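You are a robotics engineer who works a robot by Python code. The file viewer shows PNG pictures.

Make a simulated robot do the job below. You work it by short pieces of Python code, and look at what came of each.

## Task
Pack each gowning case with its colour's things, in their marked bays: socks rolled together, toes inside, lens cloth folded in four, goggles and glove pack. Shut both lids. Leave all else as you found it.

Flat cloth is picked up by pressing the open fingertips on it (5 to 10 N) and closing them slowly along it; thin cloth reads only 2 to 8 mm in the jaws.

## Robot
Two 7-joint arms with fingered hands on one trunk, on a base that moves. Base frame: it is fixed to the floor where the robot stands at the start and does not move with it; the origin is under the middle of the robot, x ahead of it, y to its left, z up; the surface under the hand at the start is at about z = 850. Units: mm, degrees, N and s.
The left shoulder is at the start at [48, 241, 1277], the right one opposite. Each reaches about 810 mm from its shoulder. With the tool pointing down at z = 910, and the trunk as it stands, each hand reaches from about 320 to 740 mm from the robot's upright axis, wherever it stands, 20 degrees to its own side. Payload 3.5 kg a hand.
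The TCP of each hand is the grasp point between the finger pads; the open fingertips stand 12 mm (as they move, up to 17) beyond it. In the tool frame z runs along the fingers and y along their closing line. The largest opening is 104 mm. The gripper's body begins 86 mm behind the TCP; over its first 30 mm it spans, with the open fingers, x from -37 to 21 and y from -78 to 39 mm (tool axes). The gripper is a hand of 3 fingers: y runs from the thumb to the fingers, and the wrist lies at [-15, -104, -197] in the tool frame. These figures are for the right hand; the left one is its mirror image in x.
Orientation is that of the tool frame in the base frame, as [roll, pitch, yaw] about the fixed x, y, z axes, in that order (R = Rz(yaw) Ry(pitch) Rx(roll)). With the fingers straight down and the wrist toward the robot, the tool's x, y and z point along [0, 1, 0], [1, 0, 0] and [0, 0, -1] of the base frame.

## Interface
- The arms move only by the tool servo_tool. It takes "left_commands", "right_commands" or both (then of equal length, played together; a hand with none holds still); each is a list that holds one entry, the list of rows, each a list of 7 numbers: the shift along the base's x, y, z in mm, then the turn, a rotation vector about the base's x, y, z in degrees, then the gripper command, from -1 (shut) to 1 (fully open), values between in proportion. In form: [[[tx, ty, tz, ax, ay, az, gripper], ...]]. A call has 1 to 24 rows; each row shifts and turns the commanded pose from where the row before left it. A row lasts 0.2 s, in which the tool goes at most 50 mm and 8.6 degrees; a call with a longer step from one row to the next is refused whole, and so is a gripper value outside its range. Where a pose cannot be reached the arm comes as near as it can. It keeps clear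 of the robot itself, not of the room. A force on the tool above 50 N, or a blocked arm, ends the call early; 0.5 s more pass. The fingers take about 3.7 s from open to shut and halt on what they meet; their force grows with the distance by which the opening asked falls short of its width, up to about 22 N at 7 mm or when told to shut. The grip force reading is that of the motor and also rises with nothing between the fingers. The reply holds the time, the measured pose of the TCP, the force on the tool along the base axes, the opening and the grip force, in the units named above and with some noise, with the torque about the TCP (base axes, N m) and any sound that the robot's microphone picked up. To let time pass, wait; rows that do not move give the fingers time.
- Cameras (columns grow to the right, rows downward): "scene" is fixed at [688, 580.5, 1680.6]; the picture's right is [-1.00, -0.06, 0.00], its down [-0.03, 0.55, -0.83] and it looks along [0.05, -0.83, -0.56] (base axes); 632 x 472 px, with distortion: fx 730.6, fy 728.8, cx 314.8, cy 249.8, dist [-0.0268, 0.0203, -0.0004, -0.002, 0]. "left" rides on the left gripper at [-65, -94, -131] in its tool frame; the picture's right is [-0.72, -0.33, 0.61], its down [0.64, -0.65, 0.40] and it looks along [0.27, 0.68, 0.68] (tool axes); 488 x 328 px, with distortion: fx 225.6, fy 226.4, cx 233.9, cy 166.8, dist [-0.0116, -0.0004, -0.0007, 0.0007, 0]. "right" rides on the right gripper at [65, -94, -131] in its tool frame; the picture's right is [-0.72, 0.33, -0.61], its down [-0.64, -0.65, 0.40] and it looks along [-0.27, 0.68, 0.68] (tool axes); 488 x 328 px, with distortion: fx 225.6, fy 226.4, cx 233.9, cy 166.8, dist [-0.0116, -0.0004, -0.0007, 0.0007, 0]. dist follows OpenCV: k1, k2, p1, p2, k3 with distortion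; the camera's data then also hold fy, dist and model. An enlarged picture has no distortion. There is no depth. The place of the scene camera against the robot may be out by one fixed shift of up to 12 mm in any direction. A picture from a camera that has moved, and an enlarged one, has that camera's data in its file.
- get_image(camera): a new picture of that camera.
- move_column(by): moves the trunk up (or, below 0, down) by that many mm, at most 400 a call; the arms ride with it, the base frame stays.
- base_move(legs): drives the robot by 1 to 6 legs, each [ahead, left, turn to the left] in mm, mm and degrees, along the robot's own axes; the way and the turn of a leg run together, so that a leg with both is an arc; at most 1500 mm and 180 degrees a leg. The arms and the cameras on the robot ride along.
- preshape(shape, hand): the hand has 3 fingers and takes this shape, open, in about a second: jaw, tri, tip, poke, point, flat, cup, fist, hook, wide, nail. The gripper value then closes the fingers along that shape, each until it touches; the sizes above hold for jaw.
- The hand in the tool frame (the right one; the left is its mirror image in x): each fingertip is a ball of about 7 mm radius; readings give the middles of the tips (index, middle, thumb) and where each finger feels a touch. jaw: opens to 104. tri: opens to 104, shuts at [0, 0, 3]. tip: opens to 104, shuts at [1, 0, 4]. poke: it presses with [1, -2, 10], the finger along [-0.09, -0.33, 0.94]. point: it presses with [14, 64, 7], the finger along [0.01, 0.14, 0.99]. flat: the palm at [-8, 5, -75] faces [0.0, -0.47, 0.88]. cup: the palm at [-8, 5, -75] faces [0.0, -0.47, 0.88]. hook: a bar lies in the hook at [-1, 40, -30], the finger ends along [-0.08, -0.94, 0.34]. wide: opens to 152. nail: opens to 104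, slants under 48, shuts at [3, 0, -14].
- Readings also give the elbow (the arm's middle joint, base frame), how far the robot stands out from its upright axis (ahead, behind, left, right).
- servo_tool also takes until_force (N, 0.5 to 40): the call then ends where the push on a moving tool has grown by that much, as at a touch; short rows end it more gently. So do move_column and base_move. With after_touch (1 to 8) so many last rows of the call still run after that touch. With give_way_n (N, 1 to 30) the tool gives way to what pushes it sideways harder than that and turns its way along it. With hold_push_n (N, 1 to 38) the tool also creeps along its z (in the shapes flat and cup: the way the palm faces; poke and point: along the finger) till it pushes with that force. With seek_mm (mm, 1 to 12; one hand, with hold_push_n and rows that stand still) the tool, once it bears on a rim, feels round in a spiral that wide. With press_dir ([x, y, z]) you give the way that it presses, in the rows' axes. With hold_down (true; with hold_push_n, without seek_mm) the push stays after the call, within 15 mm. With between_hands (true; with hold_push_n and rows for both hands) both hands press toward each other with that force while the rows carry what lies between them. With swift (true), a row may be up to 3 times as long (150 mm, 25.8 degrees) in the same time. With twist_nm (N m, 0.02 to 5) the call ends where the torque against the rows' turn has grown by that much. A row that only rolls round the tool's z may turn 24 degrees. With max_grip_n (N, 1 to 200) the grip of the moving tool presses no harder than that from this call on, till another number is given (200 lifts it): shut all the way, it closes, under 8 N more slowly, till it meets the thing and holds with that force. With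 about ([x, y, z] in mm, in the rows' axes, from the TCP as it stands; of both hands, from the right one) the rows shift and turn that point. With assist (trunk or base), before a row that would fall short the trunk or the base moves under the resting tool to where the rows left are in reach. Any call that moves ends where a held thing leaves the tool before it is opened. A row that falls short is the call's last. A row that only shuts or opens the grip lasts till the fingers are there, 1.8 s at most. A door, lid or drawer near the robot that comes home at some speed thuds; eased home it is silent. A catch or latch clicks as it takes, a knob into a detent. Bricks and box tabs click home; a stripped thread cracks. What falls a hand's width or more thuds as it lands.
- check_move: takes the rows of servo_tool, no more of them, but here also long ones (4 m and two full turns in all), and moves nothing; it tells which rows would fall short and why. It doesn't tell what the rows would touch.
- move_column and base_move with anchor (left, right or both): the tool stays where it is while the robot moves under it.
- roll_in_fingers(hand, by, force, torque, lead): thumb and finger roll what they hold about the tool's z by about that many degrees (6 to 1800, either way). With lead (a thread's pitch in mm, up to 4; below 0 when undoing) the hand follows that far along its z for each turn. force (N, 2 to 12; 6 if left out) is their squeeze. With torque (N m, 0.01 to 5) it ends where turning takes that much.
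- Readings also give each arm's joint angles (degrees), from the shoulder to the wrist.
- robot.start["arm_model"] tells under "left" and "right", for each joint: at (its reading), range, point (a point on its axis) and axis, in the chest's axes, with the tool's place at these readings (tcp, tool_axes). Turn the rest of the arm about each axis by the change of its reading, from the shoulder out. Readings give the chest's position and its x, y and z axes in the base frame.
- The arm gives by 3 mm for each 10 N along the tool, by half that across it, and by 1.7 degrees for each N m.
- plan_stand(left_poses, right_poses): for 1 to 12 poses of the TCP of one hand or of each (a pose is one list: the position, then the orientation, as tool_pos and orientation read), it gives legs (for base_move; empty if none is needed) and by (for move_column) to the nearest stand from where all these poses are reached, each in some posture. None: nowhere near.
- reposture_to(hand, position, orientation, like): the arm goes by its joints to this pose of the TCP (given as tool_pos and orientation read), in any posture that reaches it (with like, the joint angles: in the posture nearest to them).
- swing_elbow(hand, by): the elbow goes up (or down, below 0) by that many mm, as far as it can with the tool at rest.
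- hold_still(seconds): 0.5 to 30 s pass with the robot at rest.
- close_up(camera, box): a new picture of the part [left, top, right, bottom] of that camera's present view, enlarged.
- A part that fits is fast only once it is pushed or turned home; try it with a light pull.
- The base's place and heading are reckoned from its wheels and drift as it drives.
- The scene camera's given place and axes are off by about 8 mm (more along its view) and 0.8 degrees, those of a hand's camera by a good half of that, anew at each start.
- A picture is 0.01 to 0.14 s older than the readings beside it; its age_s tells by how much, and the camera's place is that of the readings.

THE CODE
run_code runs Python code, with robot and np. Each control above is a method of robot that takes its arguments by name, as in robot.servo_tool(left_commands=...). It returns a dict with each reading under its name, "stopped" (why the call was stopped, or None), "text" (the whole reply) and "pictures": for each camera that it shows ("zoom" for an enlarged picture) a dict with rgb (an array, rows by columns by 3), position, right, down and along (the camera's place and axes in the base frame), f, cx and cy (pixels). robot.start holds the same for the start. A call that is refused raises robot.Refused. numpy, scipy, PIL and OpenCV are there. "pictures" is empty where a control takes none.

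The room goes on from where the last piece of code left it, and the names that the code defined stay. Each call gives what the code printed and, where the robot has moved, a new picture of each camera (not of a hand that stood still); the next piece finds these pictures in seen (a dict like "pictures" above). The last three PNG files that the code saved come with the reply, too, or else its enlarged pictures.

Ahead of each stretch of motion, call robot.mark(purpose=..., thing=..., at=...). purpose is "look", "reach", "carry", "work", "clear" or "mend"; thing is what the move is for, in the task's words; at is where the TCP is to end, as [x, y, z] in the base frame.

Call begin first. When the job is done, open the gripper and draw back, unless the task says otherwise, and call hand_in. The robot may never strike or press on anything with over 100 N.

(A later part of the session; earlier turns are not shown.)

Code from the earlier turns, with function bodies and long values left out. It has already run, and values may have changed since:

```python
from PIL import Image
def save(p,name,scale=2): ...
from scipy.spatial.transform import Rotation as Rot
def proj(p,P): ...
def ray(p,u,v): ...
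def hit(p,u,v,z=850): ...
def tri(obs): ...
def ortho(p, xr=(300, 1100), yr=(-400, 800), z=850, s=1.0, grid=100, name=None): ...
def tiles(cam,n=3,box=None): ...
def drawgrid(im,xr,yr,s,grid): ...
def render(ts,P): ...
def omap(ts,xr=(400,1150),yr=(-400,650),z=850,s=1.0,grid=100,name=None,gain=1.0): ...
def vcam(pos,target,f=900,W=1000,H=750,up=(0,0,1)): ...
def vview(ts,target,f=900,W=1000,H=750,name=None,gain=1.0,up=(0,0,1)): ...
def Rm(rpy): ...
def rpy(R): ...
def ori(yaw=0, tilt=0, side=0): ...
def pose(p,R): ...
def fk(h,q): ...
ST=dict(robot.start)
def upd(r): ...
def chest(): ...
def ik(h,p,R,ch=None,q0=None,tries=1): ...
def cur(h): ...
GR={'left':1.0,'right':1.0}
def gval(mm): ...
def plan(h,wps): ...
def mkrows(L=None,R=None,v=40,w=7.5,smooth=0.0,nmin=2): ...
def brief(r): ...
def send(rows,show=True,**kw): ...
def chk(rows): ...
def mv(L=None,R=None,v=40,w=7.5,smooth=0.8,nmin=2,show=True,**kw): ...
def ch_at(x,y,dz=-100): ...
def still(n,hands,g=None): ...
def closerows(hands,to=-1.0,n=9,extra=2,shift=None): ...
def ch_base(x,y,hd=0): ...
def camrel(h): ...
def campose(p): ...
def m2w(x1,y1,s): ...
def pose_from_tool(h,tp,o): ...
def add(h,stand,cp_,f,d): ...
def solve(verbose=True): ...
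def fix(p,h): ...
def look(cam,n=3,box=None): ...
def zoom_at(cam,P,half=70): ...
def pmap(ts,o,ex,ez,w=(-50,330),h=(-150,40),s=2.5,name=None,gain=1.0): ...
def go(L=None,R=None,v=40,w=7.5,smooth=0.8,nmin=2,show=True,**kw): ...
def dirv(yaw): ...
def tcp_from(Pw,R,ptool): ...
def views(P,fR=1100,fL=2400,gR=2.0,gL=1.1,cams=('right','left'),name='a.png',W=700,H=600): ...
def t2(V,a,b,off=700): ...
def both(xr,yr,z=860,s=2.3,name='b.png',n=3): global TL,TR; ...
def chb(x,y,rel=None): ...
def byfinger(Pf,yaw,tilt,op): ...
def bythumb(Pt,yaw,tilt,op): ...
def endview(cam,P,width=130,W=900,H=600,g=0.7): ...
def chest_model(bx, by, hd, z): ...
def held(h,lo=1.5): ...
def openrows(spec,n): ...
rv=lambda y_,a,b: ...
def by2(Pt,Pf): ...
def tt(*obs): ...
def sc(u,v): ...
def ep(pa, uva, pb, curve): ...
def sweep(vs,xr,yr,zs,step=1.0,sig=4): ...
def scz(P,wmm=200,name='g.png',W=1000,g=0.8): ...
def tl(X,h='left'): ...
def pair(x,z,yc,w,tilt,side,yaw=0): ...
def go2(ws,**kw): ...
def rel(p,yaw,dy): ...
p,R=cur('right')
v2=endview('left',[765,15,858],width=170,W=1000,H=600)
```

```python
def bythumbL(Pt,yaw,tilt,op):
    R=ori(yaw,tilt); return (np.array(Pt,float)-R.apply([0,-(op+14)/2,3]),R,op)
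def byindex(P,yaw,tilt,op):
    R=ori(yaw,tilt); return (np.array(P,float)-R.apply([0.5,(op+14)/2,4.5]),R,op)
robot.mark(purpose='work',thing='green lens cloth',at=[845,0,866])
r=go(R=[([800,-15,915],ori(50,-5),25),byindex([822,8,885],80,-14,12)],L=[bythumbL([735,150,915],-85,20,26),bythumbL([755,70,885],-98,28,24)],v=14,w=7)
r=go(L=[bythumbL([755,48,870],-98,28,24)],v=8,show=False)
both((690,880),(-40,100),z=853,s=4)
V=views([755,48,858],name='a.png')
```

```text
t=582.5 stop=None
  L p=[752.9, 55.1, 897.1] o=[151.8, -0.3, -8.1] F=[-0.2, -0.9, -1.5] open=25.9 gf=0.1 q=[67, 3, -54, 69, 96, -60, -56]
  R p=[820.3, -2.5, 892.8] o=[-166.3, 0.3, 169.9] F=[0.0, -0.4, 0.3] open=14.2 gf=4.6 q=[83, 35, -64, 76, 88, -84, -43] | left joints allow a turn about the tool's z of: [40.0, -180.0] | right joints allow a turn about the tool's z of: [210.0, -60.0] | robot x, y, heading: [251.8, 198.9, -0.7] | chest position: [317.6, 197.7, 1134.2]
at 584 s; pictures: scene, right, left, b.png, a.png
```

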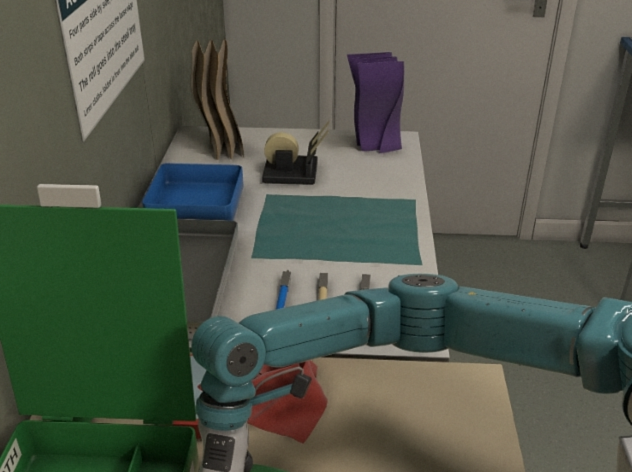

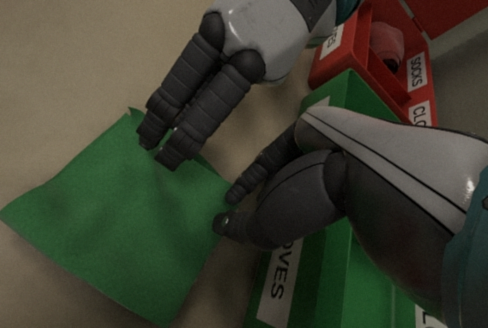

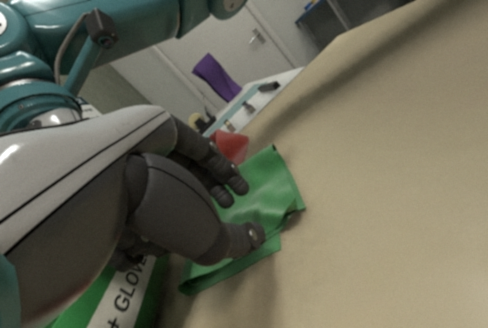

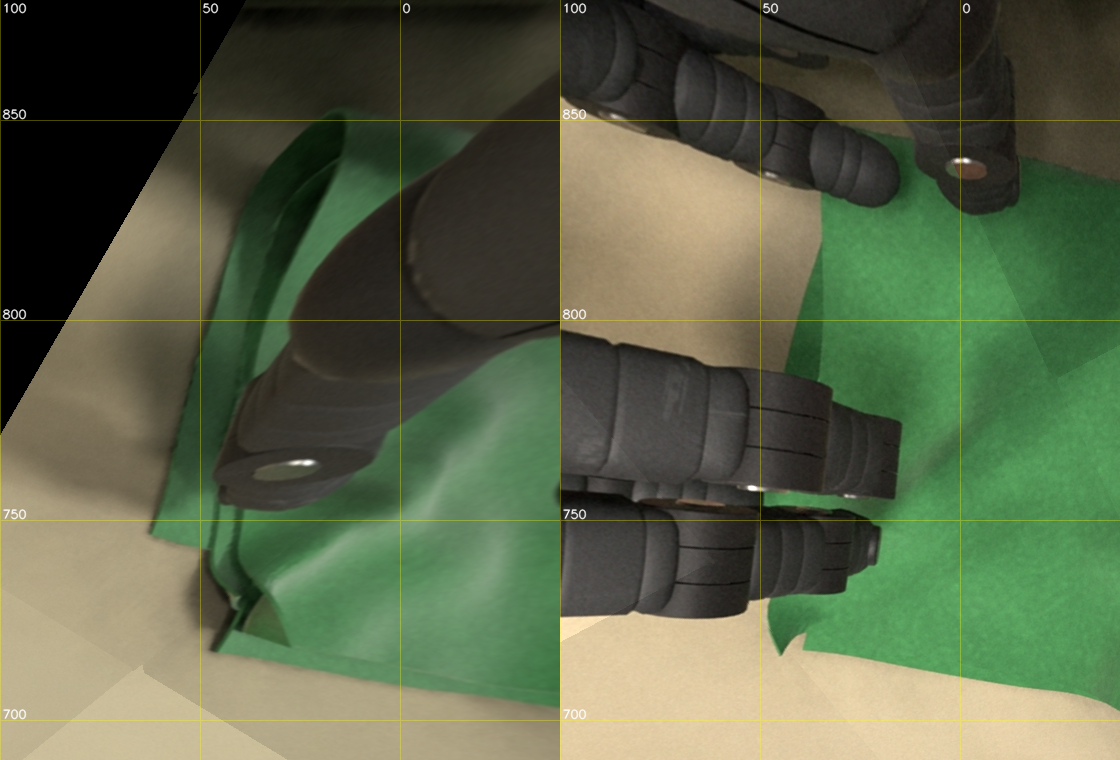

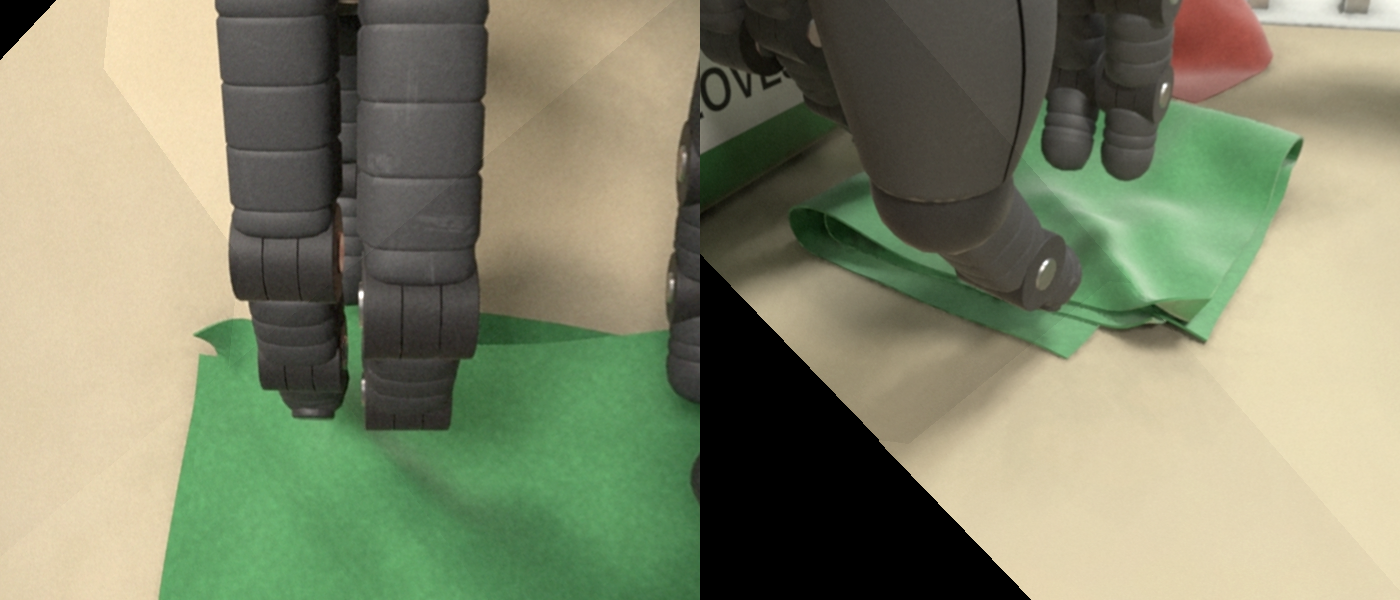

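```python
r=go(L=[bythumbL([754,51.5,861],-98,28,24)],R=[byindex([820,8,868],80,-14,12)],v=6,show=False)
r=send(still(5,['left']),hold_push_n=5,press_dir=[0,0,-1],hold_down=True)
p,R=cur('left'); print([(p+R.apply(t)).round(1) for t in ST['left_fingertips']],ST.get('left_touch'))
r=send(still(5,['right']),hold_push_n=3,press_dir=[0,0,-1])
r=send({'right':[[3,0.2,0,0,0,0,GR['right']]]*8},hold_push_n=3,press_dir=[0,0,-1])
both((690,880),(-110,100),z=853,s=3.2)
V=views([780,35,858],name='a.png')
```

```text
t=586.9 stop=None
  L p=[751.8, 36.7, 869.9] o=[152.3, -0.2, -8.0] F=[-0.3, -0.5, 4.3] open=24.6 gf=0.1 q=[65, 0, -55, 64, 95, -59, -60]
  R p=[818.6, -3.6, 875.4] o=[-165.9, 0.0, 170.1] F=[0.6, 0.2, -0.1] open=11.8 gf=0.1 q=[81, 35, -64, 76, 87, -82, -44] | left_mean force: [0.03, 0.59, 3.21] | left_still pressing with: 5 | left_touch: [-, -, [-4.0, -20.0, 12.0]] | right_mean force: [0.56, 0.17, 0.09] | left joints allow a turn about the tool's z of: [30.0, -170.0] | robot x, y, heading: [251.8, 198.9, -0.7] | chest position: [317.2, 197.7, 1134.2]
[array([743.1,  18.9, 875.4]), array([759.5,  16.7, 875.6]), array([753.9,  52.8, 859.9])] [None, None, [-4.0, -20.0, 12.0]]
t=588.1 stop=None
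  L p=[751.3, 35.2, 871.1] o=[152.2, -0.3, -8.1] F=[0.2, -2.3, 5.5] open=24.6 gf=0.0 q=[65, 0, -55, 64, 95, -59, -60]
  R p=[818.0, -3.9, 869.9] o=[-165.9, 0.1, 170.1] F=[0.4, 0.4, 0.3] open=11.8 gf=0.1 q=[81, 35, -64, 76, 87, -82, -44] | left_mean force: [-0.49, -1.19, 5.94] | left_still pressing with: 5 | left_touch: [-, -, [-4.1, -22.0, 12.6]] | right_mean force: [0.21, 0.02, 0.22] | right joints allow a turn about the tool's z of: [110.0, -50.0] | robot x, y, heading: [251.8, 198.9, -0.7] | chest position: [317.2, 197.5, 1134.2]
t=590.1 stop=None
  L p=[751.5, 34.9, 871.4] o=[152.2, -0.3, -8.1] F=[-0.4, -2.9, 4.6] open=26.4 gf=0.1 q=[65, 0, -54, 64, 95, -59, -60]
  R p=[842.1, -2.0, 867.0] o=[-166.0, 0.0, 170.1] F=[-2.4, 0.6, 2.5] open=11.8 gf=0.0 q=[82, 30, -64, 66, 86, -82, -49] | left_still pressing with: 5 | left_touch: [-, -, [-4.0, -23.6, 12.4]] | right joints allow a turn about the tool's z of: [100.0, -30.0] | robot x, y, heading: [251.8, 198.9, -0.7] | chest position: [316.9, 197.6, 1134.3]
at 590 s; pictures: scene, right, left, b.png, a.png
```

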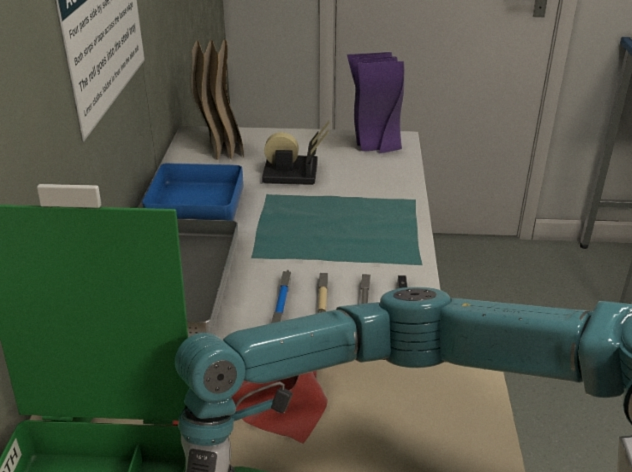

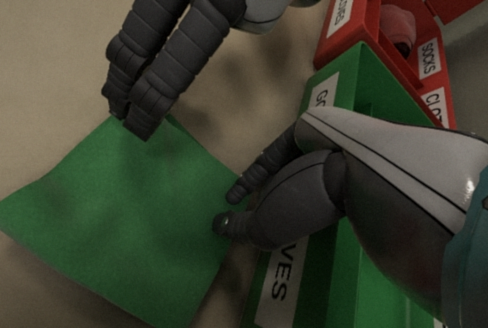

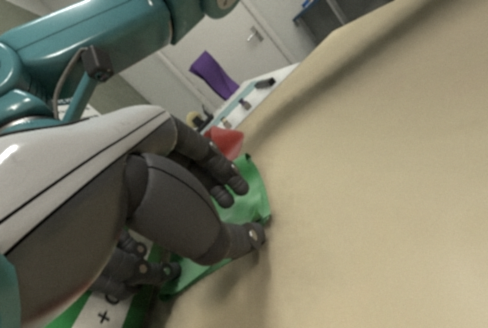

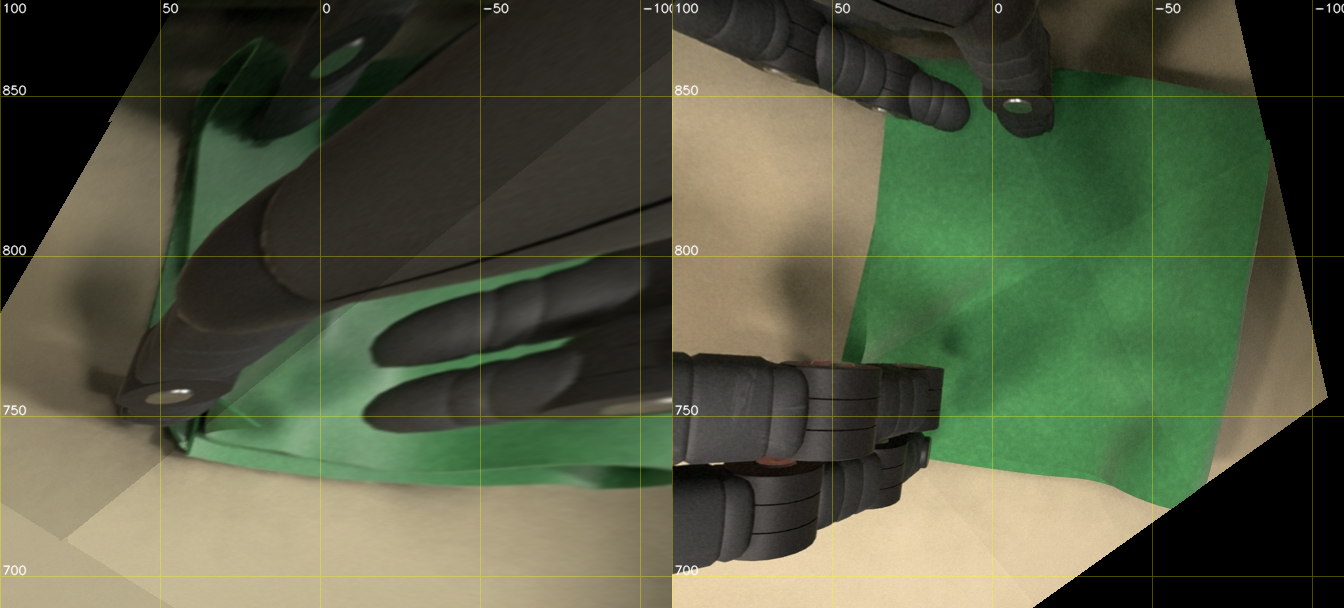

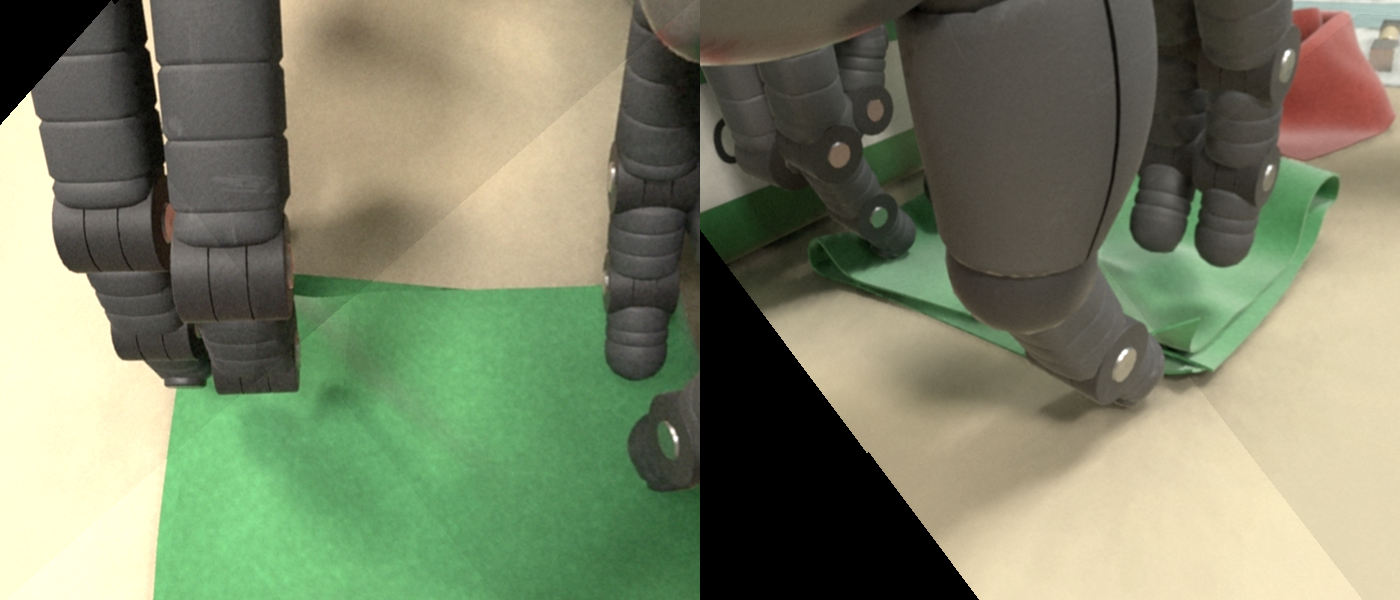

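```python
r=send({'right':[[3,0.3,0,0,0,0,GR['right']]]*2+[[0,0,0,0,0,0,GR['right']]]},hold_push_n=5,press_dir=[0,0,-1])
robot.mark(purpose='clear',thing='green lens cloth',at=[790,-20,925])
r=go(R=[([846,-2,890],ori(78,-12),14),([815,-25,930],ori(35,0),40)],L=[bythumbL([753,62,878],-96,26,26),bythumbL([700,190,940],-75,12,34)],v=16,w=7)
both((690,890),(-120,90),z=854,s=3.2)
v2=endview('left',[790,0,858],width=190,W=1000,H=600); Image.fromarray(v2['rgb']).save('e.png')
```

```text
t=591.2 stop=None
  L p=[751.3, 35.0, 872.3] o=[152.2, -0.3, -8.1] F=[-0.7, -2.9, 4.6] open=24.0 gf=0.1 q=[65, 0, -54, 64, 95, -59, -60]
  R p=[847.9, -0.6, 866.5] o=[-166.1, 0.1, 170.2] F=[-2.3, -0.2, 4.3] open=12.0 gf=0.1 q=[83, 29, -64, 64, 86, -82, -50] | left_still pressing with: 5 | left_touch: [-, -, [-2.6, -24.1, 12.8]] | right joints allow a turn about the tool's z of: [100.0, -30.0] | robot x, y, heading: [251.8, 198.9, -0.7] | chest position: [316.7, 197.6, 1134.2]
t=594.1 stop=None
  L p=[706.4, 169.2, 944.1] o=[168.2, 0.1, 15.1] F=[0.4, -1.4, -1.1] open=32.7 gf=0.1 q=[70, 26, -56, 113, 70, -67, 0]
  R p=[815.6, -25.8, 927.7] o=[-179.9, 0.0, 124.9] F=[0.6, 0.4, -0.5] open=40.0 gf=0.0 q=[76, 51, -57, 102, 71, -68, 9] | left joints allow a turn about the tool's z of: [170.0, -150.0] | right joints allow a turn about the tool's z of: [190.0, -110.0] | robot x, y, heading: [251.8, 198.9, -0.7] | chest position: [317.5, 197.5, 1134.7]
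at 594 s; pictures: scene, right, left, b.png, e.png
```

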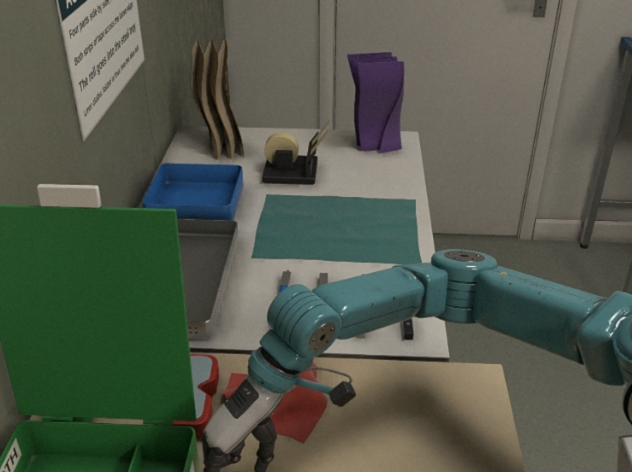

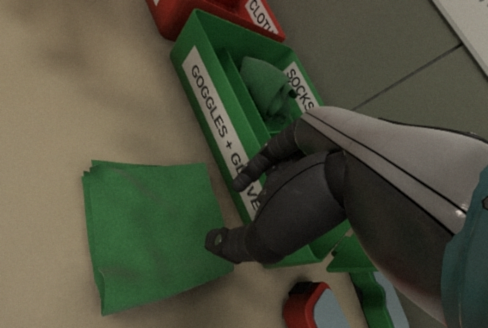

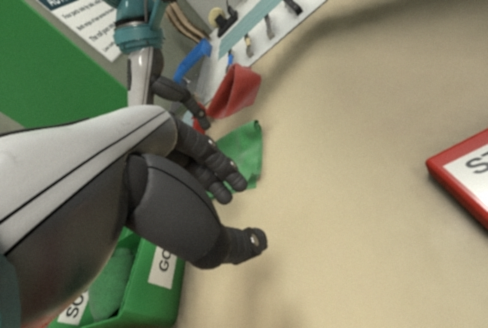

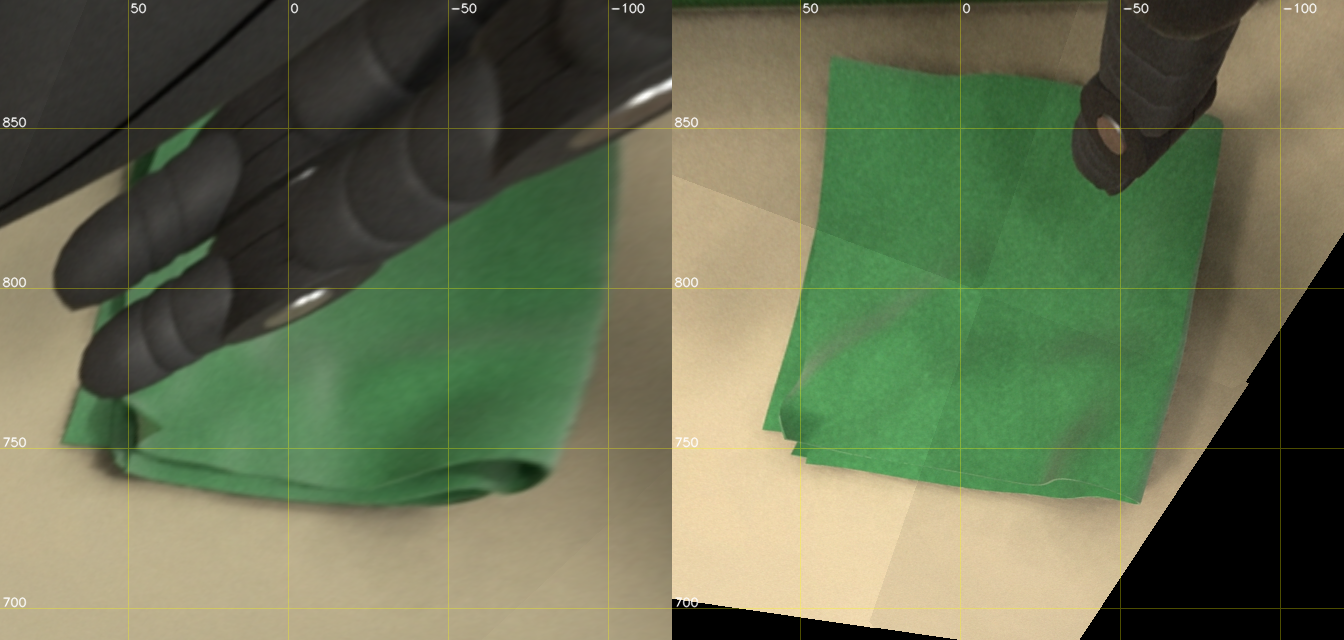

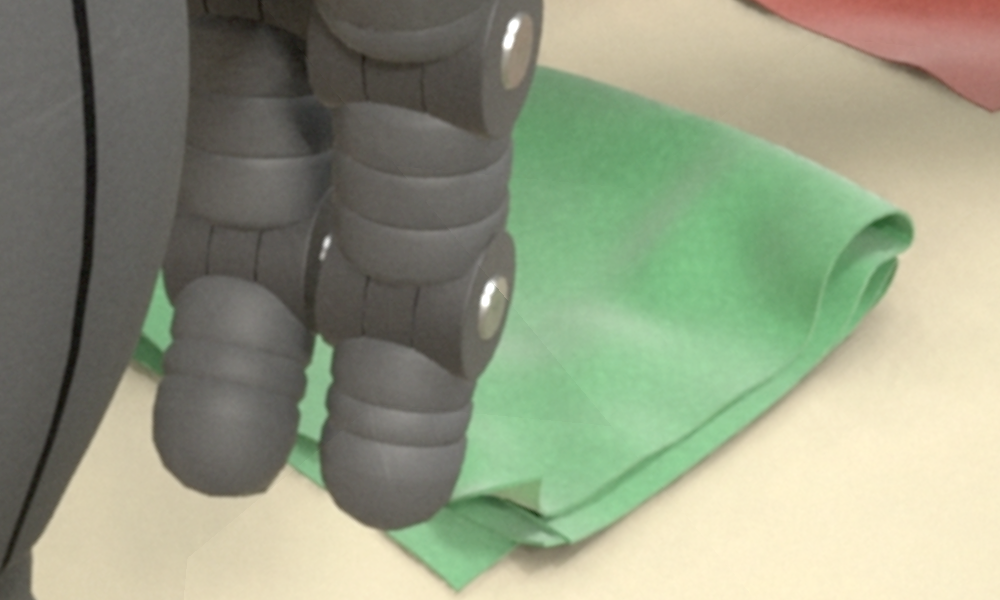

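```python
robot.mark(purpose='reach',thing='green lens cloth',at=[802,-10,866])
r=upd(robot.preshape(shape='jaw',hand='right')); GR['right']=1.0
r=go(R=[([804,-12,900],ori(-4,0),72),([802,-9,880],ori(-10,0),68),([802,-9,869],ori(-10,0),68)],v=8,w=7,show=False)
r=send(still(5,['right']),hold_push_n=7)
print(ST.get('right_touch'))
r=send(closerows(['right'],n=14,extra=3),hold_push_n=7,max_grip_n=10)
print(ST['right_fingertips'])
V=views([802,-9,870],name='a.png')
```

```text
t=599.0 stop=None
  L p=[706.1, 169.2, 943.9] o=[168.2, 0.2, 15.1] F=[0.2, -0.6, -1.0] open=32.7 gf=0.1 q=[71, 26, -57, 113, 71, -66, 0]
  R p=[801.9, -8.8, 863.1] o=[179.8, -0.5, 80.1] F=[0.0, 0.4, 6.7] open=67.6 gf=0.0 q=[69, 44, -64, 112, 35, -86, 69] | left_mean force: [0.08, -0.95, -0.99] | right_mean force: [0.01, 0.11, 3.5] | right joints allow a turn about the tool's z of: [120.0, -210.0] | robot x, y, heading: [251.8, 198.9, -0.7] | chest position: [316.8, 197.7, 1135.5]
[[4.2, 8.2, 10.2], None, None]
t=603.5 stop=None
  L p=[706.0, 169.2, 944.1] o=[168.2, 0.2, 15.0] F=[0.2, -0.9, -1.1] open=32.7 gf=0.2 q=[71, 26, -57, 113, 71, -66, 0]
  R p=[802.3, -9.4, 861.8] o=[179.7, -0.2, 80.0] F=[-0.2, -0.6, 7.4] open=13.9 gf=10.1 q=[69, 43, -64, 112, 35, -87, 69] | left_mean force: [0.02, -1.07, -0.89] | right_mean force: [0.1, 0.15, 6.54] | right joints allow a turn about the tool's z of: [120.0, -210.0] | robot x, y, heading: [251.8, 198.9, -0.7] | chest position: [316.7, 197.7, 1135.5]
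[[5.7, 10.8, 3.3], [-10.1, 11.6, 3.1], [0.5, -7.3, 1.2]]
at 604 s; pictures: scene, right, a.png
```

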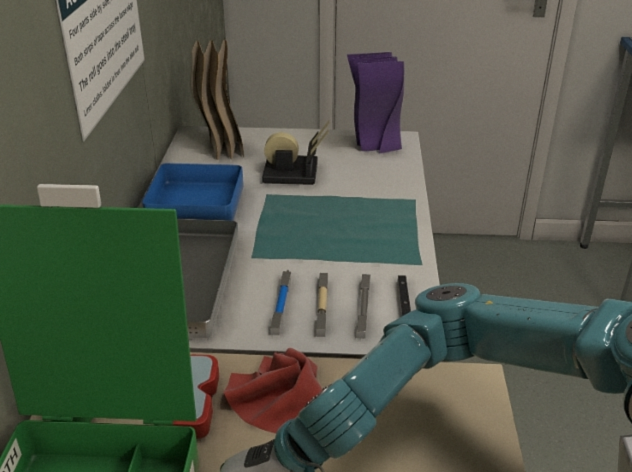

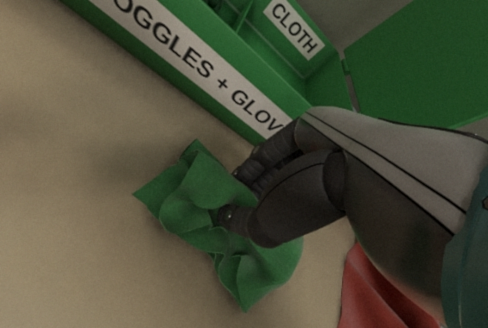

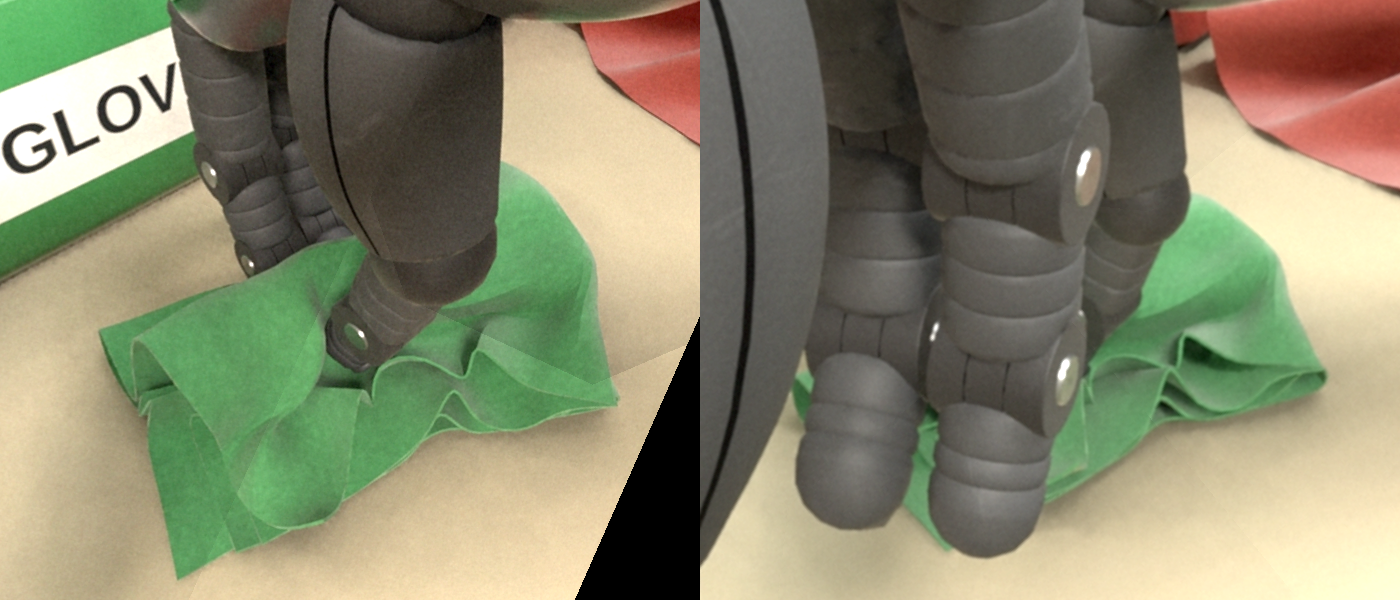

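```python
brief(ST)
V=views([802,-10,858],W=800,H=650)
both((700,1150),(-150,230),z=860,s=1.9)
```

```text
t=603.5 stop=None
  L p=[706.0, 169.2, 944.1] o=[168.2, 0.2, 15.0] F=[0.2, -0.9, -1.1] open=32.7 gf=0.2 q=[71, 26, -57, 113, 71, -66, 0]
  R p=[802.3, -9.4, 861.8] o=[179.7, -0.2, 80.0] F=[-0.2, -0.6, 7.4] open=13.9 gf=10.1 q=[69, 43, -64, 112, 35, -87, 69] | left_mean force: [0.02, -1.07, -0.89] | right_mean force: [0.1, 0.15, 6.54] | right joints allow a turn about the tool's z of: [120.0, -210.0] | robot x, y, heading: [251.8, 198.9, -0.7] | chest position: [316.7, 197.7, 1135.5]
at 604 s; pictures: a.png, b.png
```

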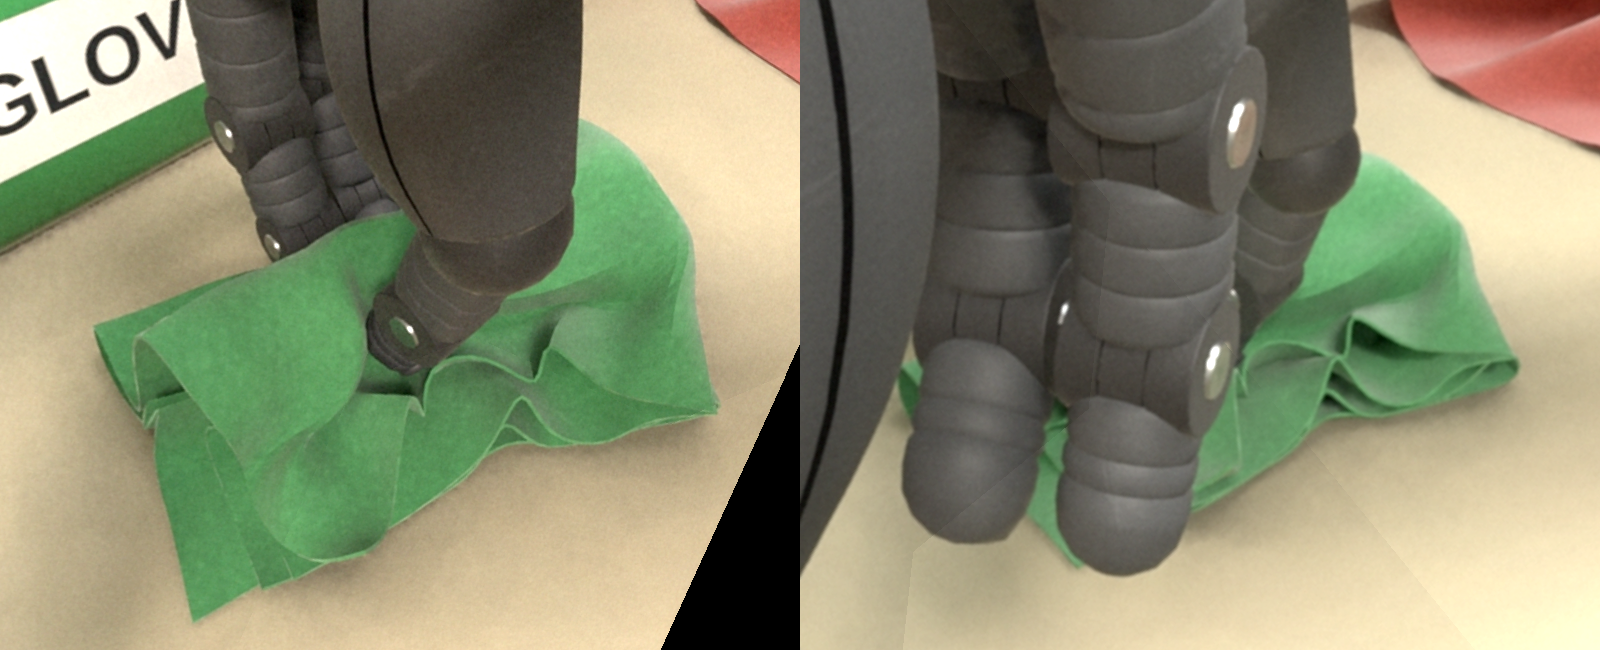

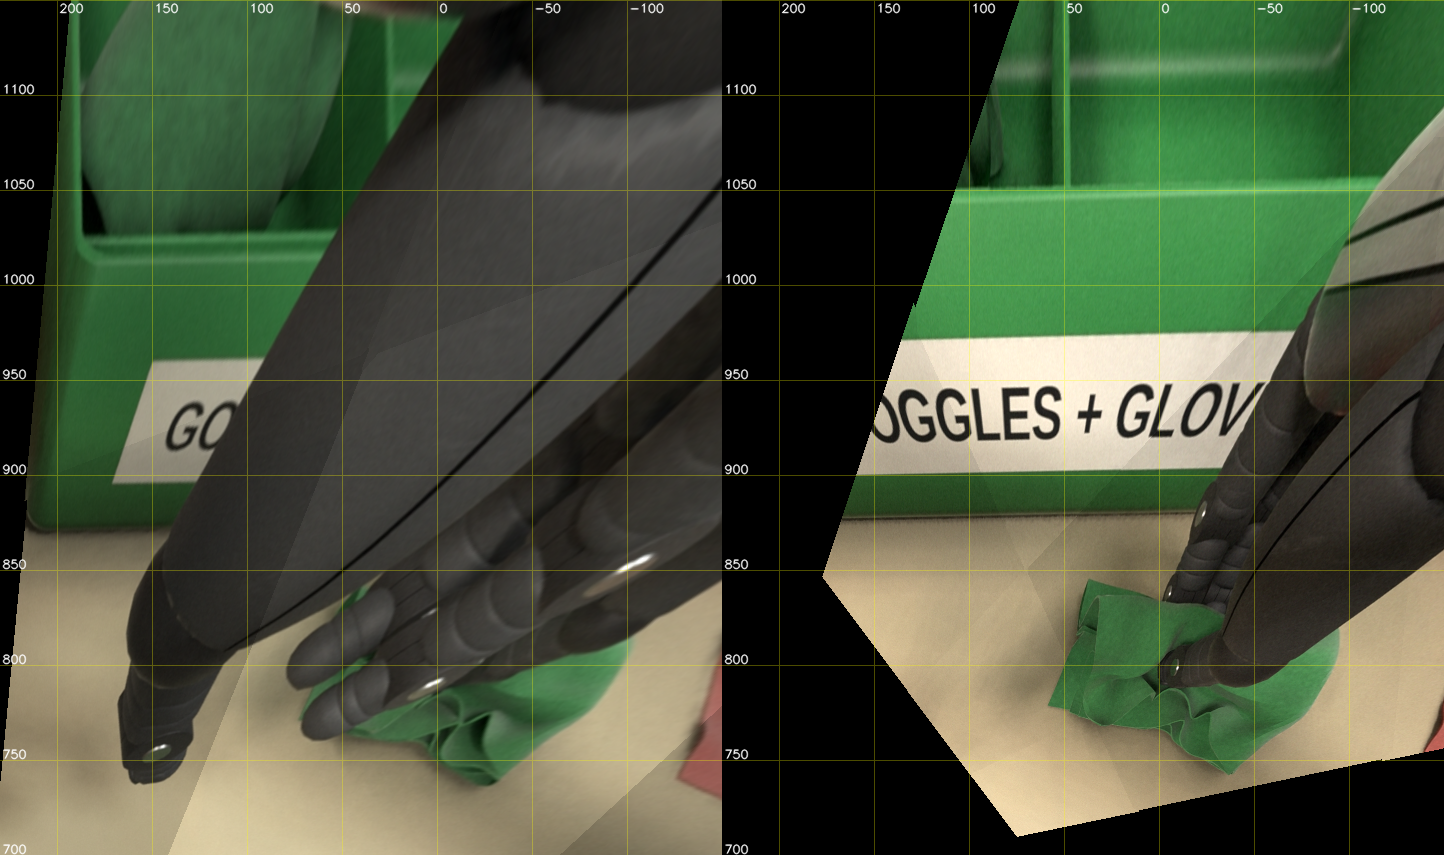

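```python
robot.mark(purpose="carry",thing="green lens cloth",at=[1036,-26,866])
r=go(R=[([802,-9.4,905],ori(-10,0),None)],v=12)
V=views([800,-10,880],W=800,H=650)
```

```text
t=604.8 stop=None
  L p=[706.4, 169.1, 944.0] o=[168.2, 0.2, 15.1] F=[-0.2, -1.2, -0.3] open=32.7 gf=0.0 q=[71, 26, -57, 113, 71, -66, 0]
  R p=[800.9, -9.7, 900.7] o=[-179.9, -0.1, 80.1] F=[0.0, 0.3, -1.2] open=13.3 gf=10.4 q=[73, 43, -61, 114, 39, -92, 67] | right joints allow a turn about the tool's z of: [120.0, -210.0] | robot x, y, heading: [251.8, 198.9, -0.7] | chest position: [317.2, 197.6, 1135.4]
at 605 s; pictures: scene, right, a.png
```

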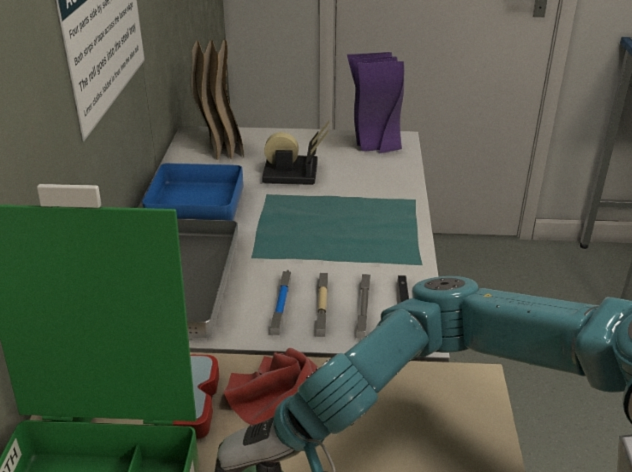

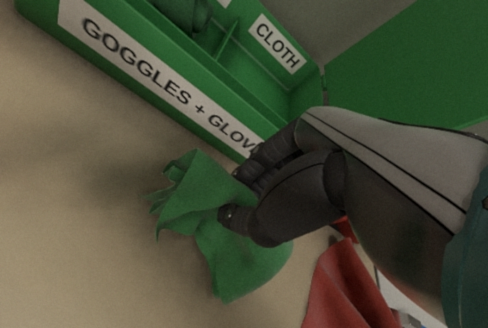

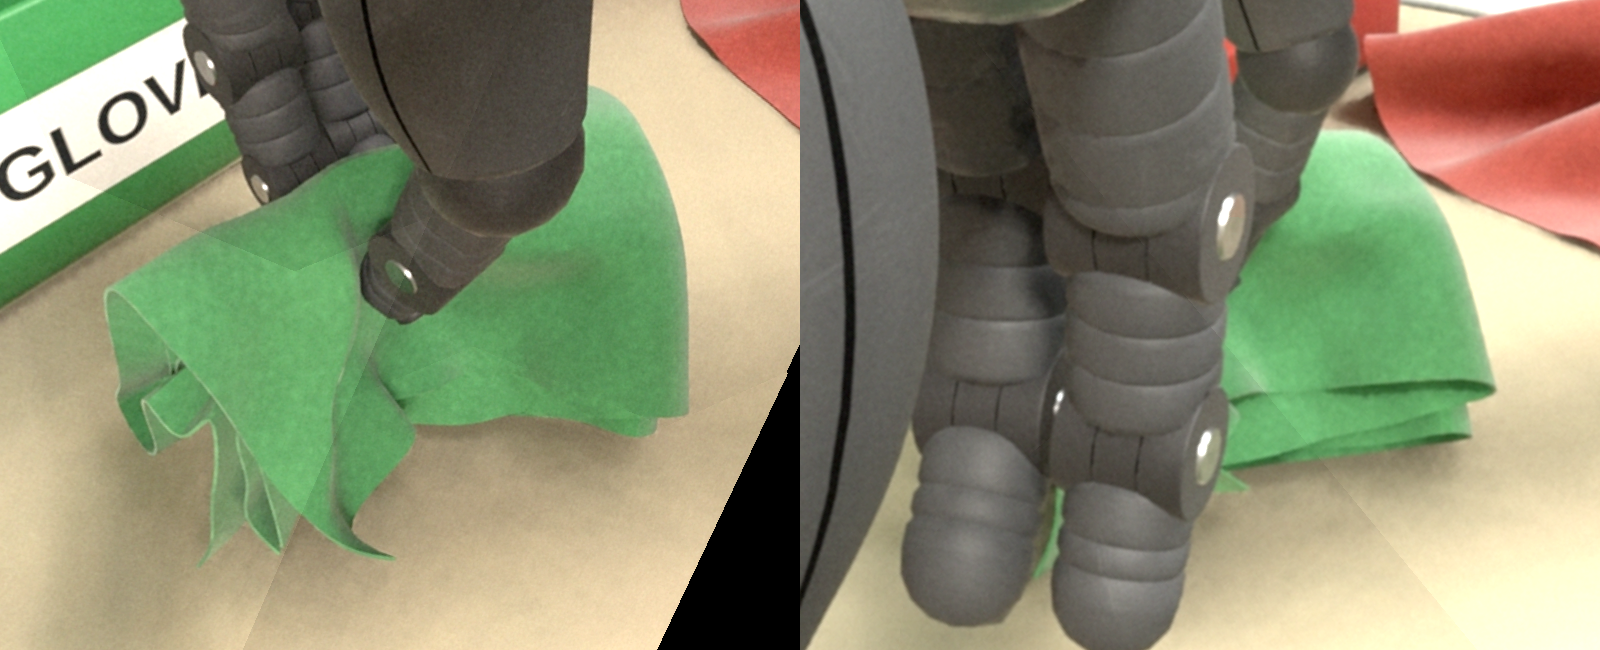

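```python
r=go(R=[([815,-12,990],ori(-6,0),None)],v=22)
V=views([815,-12,960],W=800,H=650)
```

```text
t=606.4 stop=None
  L p=[706.5, 169.1, 943.9] o=[168.2, 0.2, 15.1] F=[0.1, -1.6, -0.5] open=32.7 gf=0.0 q=[71, 26, -57, 113, 71, -66, 0]
  R p=[815.3, -11.4, 990.7] o=[-179.7, -0.1, 83.6] F=[-0.2, -0.2, -0.6] open=13.2 gf=9.6 q=[84, 41, -57, 109, 50, -97, 59] | right joints allow a turn about the tool's z of: [130.0, -140.0] | robot x, y, heading: [251.8, 198.9, -0.7] | chest position: [317.3, 197.7, 1135.4]
at 607 s; pictures: scene, right, a.png
```

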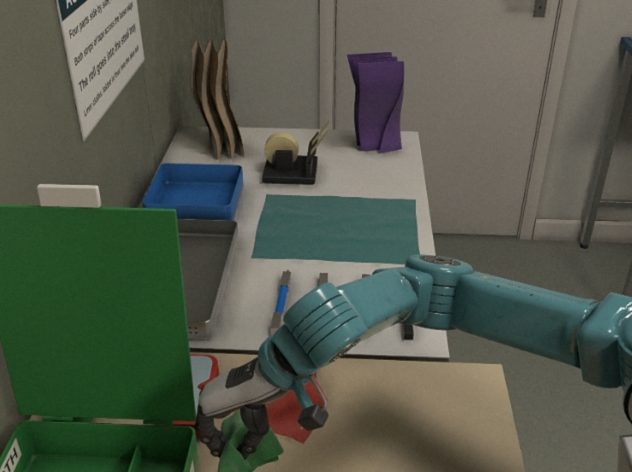

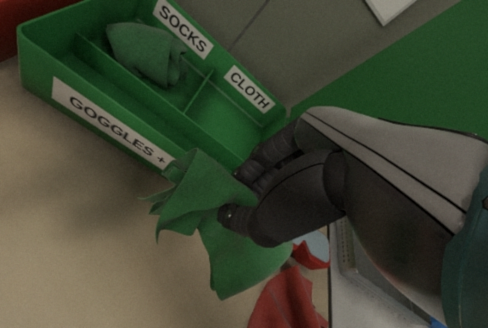

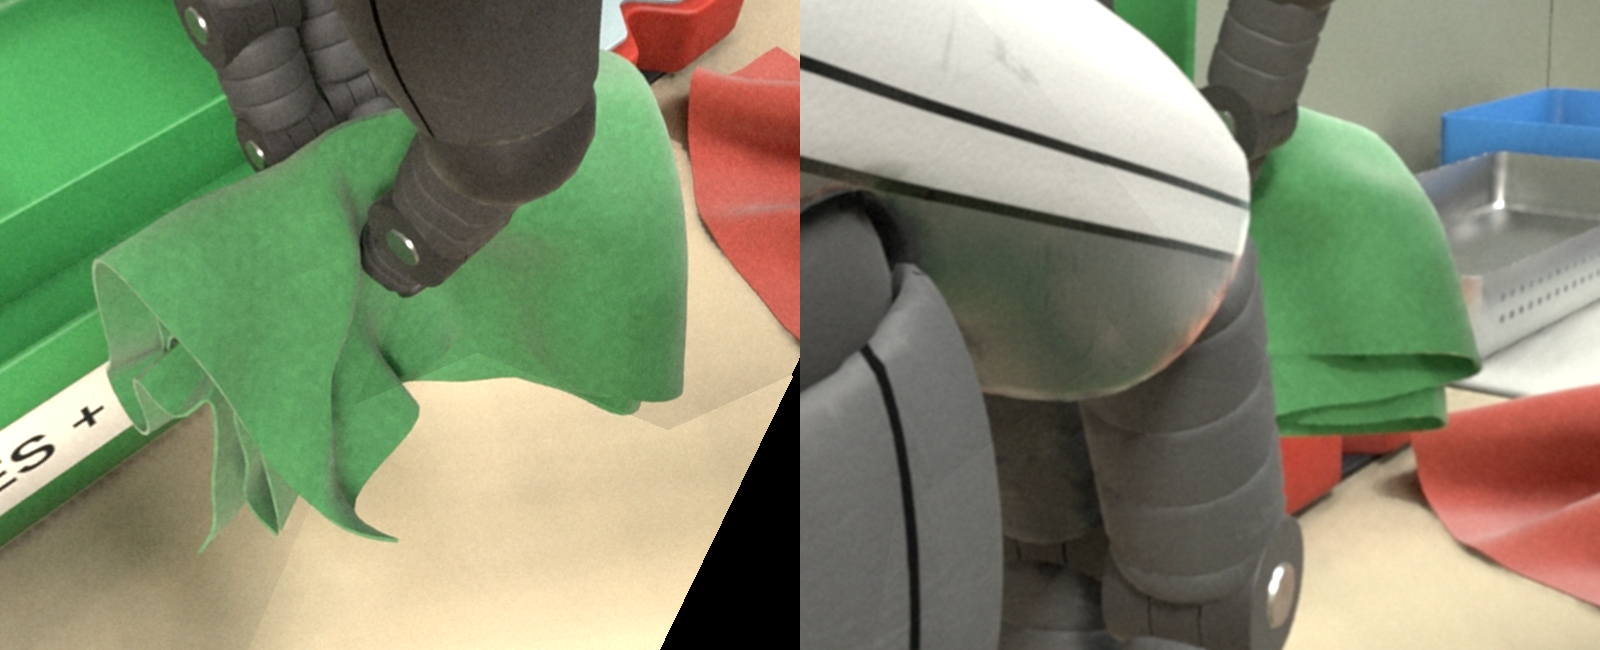

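```python
cp,cR=chest(); print(cp,cR.round(3), ST['trunk travel left (down, up)'], ST['stands out'])
def chest_at(bx,by,hd):
    b0=np.array(ST['robot x, y, heading'],float); cp,cR=chest()
    Rz=Rot.from_euler('z',hd-b0[2],degrees=True).as_matrix()
    return (np.array([bx,by,0])+Rz@(cp-np.array([b0[0],b0[1],0])), Rz@cR)
for bx,by,hd in [(251.8,198.9,-0.7),(248,198.9,6),(246,198.9,11),(246,198.9,15),(246,230,11)]:
    ch=chest_at(bx,by,hd)
    out=[]
    for p,R in [([1040,-26,862],ori(0,0)),([1040,-26,985],ori(0,0)),([1044,-26,862],ori(0,0)),([1050,-26,862],ori(0,0)),([1040,-26,862],ori(0,5))]:
        e,q,el=ik('right',p,R,ch); out.append(round(e,1))
    print(bx,by,hd,out,q.round(0),el.round(0))
```

```text
[ 317.3  197.7 1135.4] [[ 1.   0.   0.2]
 [-0.   1.  -0. ]
 [-0.2 -0.   1. ]] [-229.0, 525.0] [620.0, 240.0, 420.0, 500.0]
251.8 198.9 -0.7 [np.float64(16.5), np.float64(14.0), np.float64(19.5), np.float64(24.0), np.float64(5.2)] [ 90.   4. -59.  12.  53. -42.   8.] [ 635.  -43. 1088.]
248 198.9 6 [np.float64(0.2), np.float64(0.1), np.float64(1.9), np.float64(6.3), np.float64(0.0)] [ 83.  24. -61.  39.  48. -51.  22.] [ 645.  -99. 1059.]
246 198.9 11 [np.float64(0.0), np.float64(0.0), np.float64(0.1), np.float64(0.1), np.float64(0.0)] [ 80.  35. -60.  51.  47. -54.  28.] [ 651. -121. 1050.]
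246 198.9 15 [np.float64(0.0), np.float64(0.0), np.float64(0.0), np.float64(0.0), np.float64(0.0)] [ 77.  43. -58.  58.  47. -55.  31.] [ 655. -135. 1048.]
246 230 11 [np.float64(0.0), np.float64(0.0), np.float64(0.1), np.float64(0.1), np.float64(0.0)] [ 79.  37. -58.  50.  50. -53.  23.] [ 646. -103. 1051.]
at 607 s; pictures: none, as the robot has not moved
```

```python
robot.mark(purpose="carry",thing="green lens cloth",at=[1040,-27,866])
r=upd(robot.base_move(legs=[[-6,0,11.7]],anchor='right')); brief(r)
r=go(R=[([960,-24,995],ori(-2,0),None),([1040,-27,985],ori(0,0),None),([1040,-27,935],ori(0,0),None)],v=28)
V=views([1040,-27,900],W=800,H=650,cams=('right',))
TR=look('right',3); omap(TR,xr=(880,1180),yr=(-150,230),z=854,s=2.6,grid=50,gain=2.0,name='b.png')
```

```text
t=608.8 stop=None
  L p=[696.9, 264.8, 943.9] o=[168.2, 0.2, 27.1] F=[0.3, -1.0, -1.3] open=32.7 gf=0.0 q=[71, 26, -57, 113, 71, -66, 0]
  R p=[817.1, -8.4, 989.9] o=[-179.9, 0.0, 84.2] F=[-0.3, 1.4, -0.1] open=13.2 gf=9.8 q=[77, 61, -49, 120, 54, -97, 62] | robot x, y, heading: [241.6, 201.6, 11.7] | chest position: [310.3, 211.5, 1135.4]
t=611.6 stop=None
  L p=[697.1, 264.8, 943.9] o=[168.2, 0.2, 27.1] F=[0.0, -1.2, -1.1] open=32.7 gf=0.0 q=[71, 26, -57, 113, 71, -66, 0]
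  R p=[1039.8, -27.1, 934.4] o=[-179.8, -0.1, 89.9] F=[-0.8, 0.4, 0.8] open=13.2 gf=10.4 q=[87, 31, -51, 44, 48, -67, 18] | right joints allow a turn about the tool's z of: [40.0, -20.0] | robot x, y, heading: [241.6, 201.7, 11.7] | chest position: [310.6, 211.7, 1135.4]
at 612 s; pictures: scene, right, left, a.png, b.png
```

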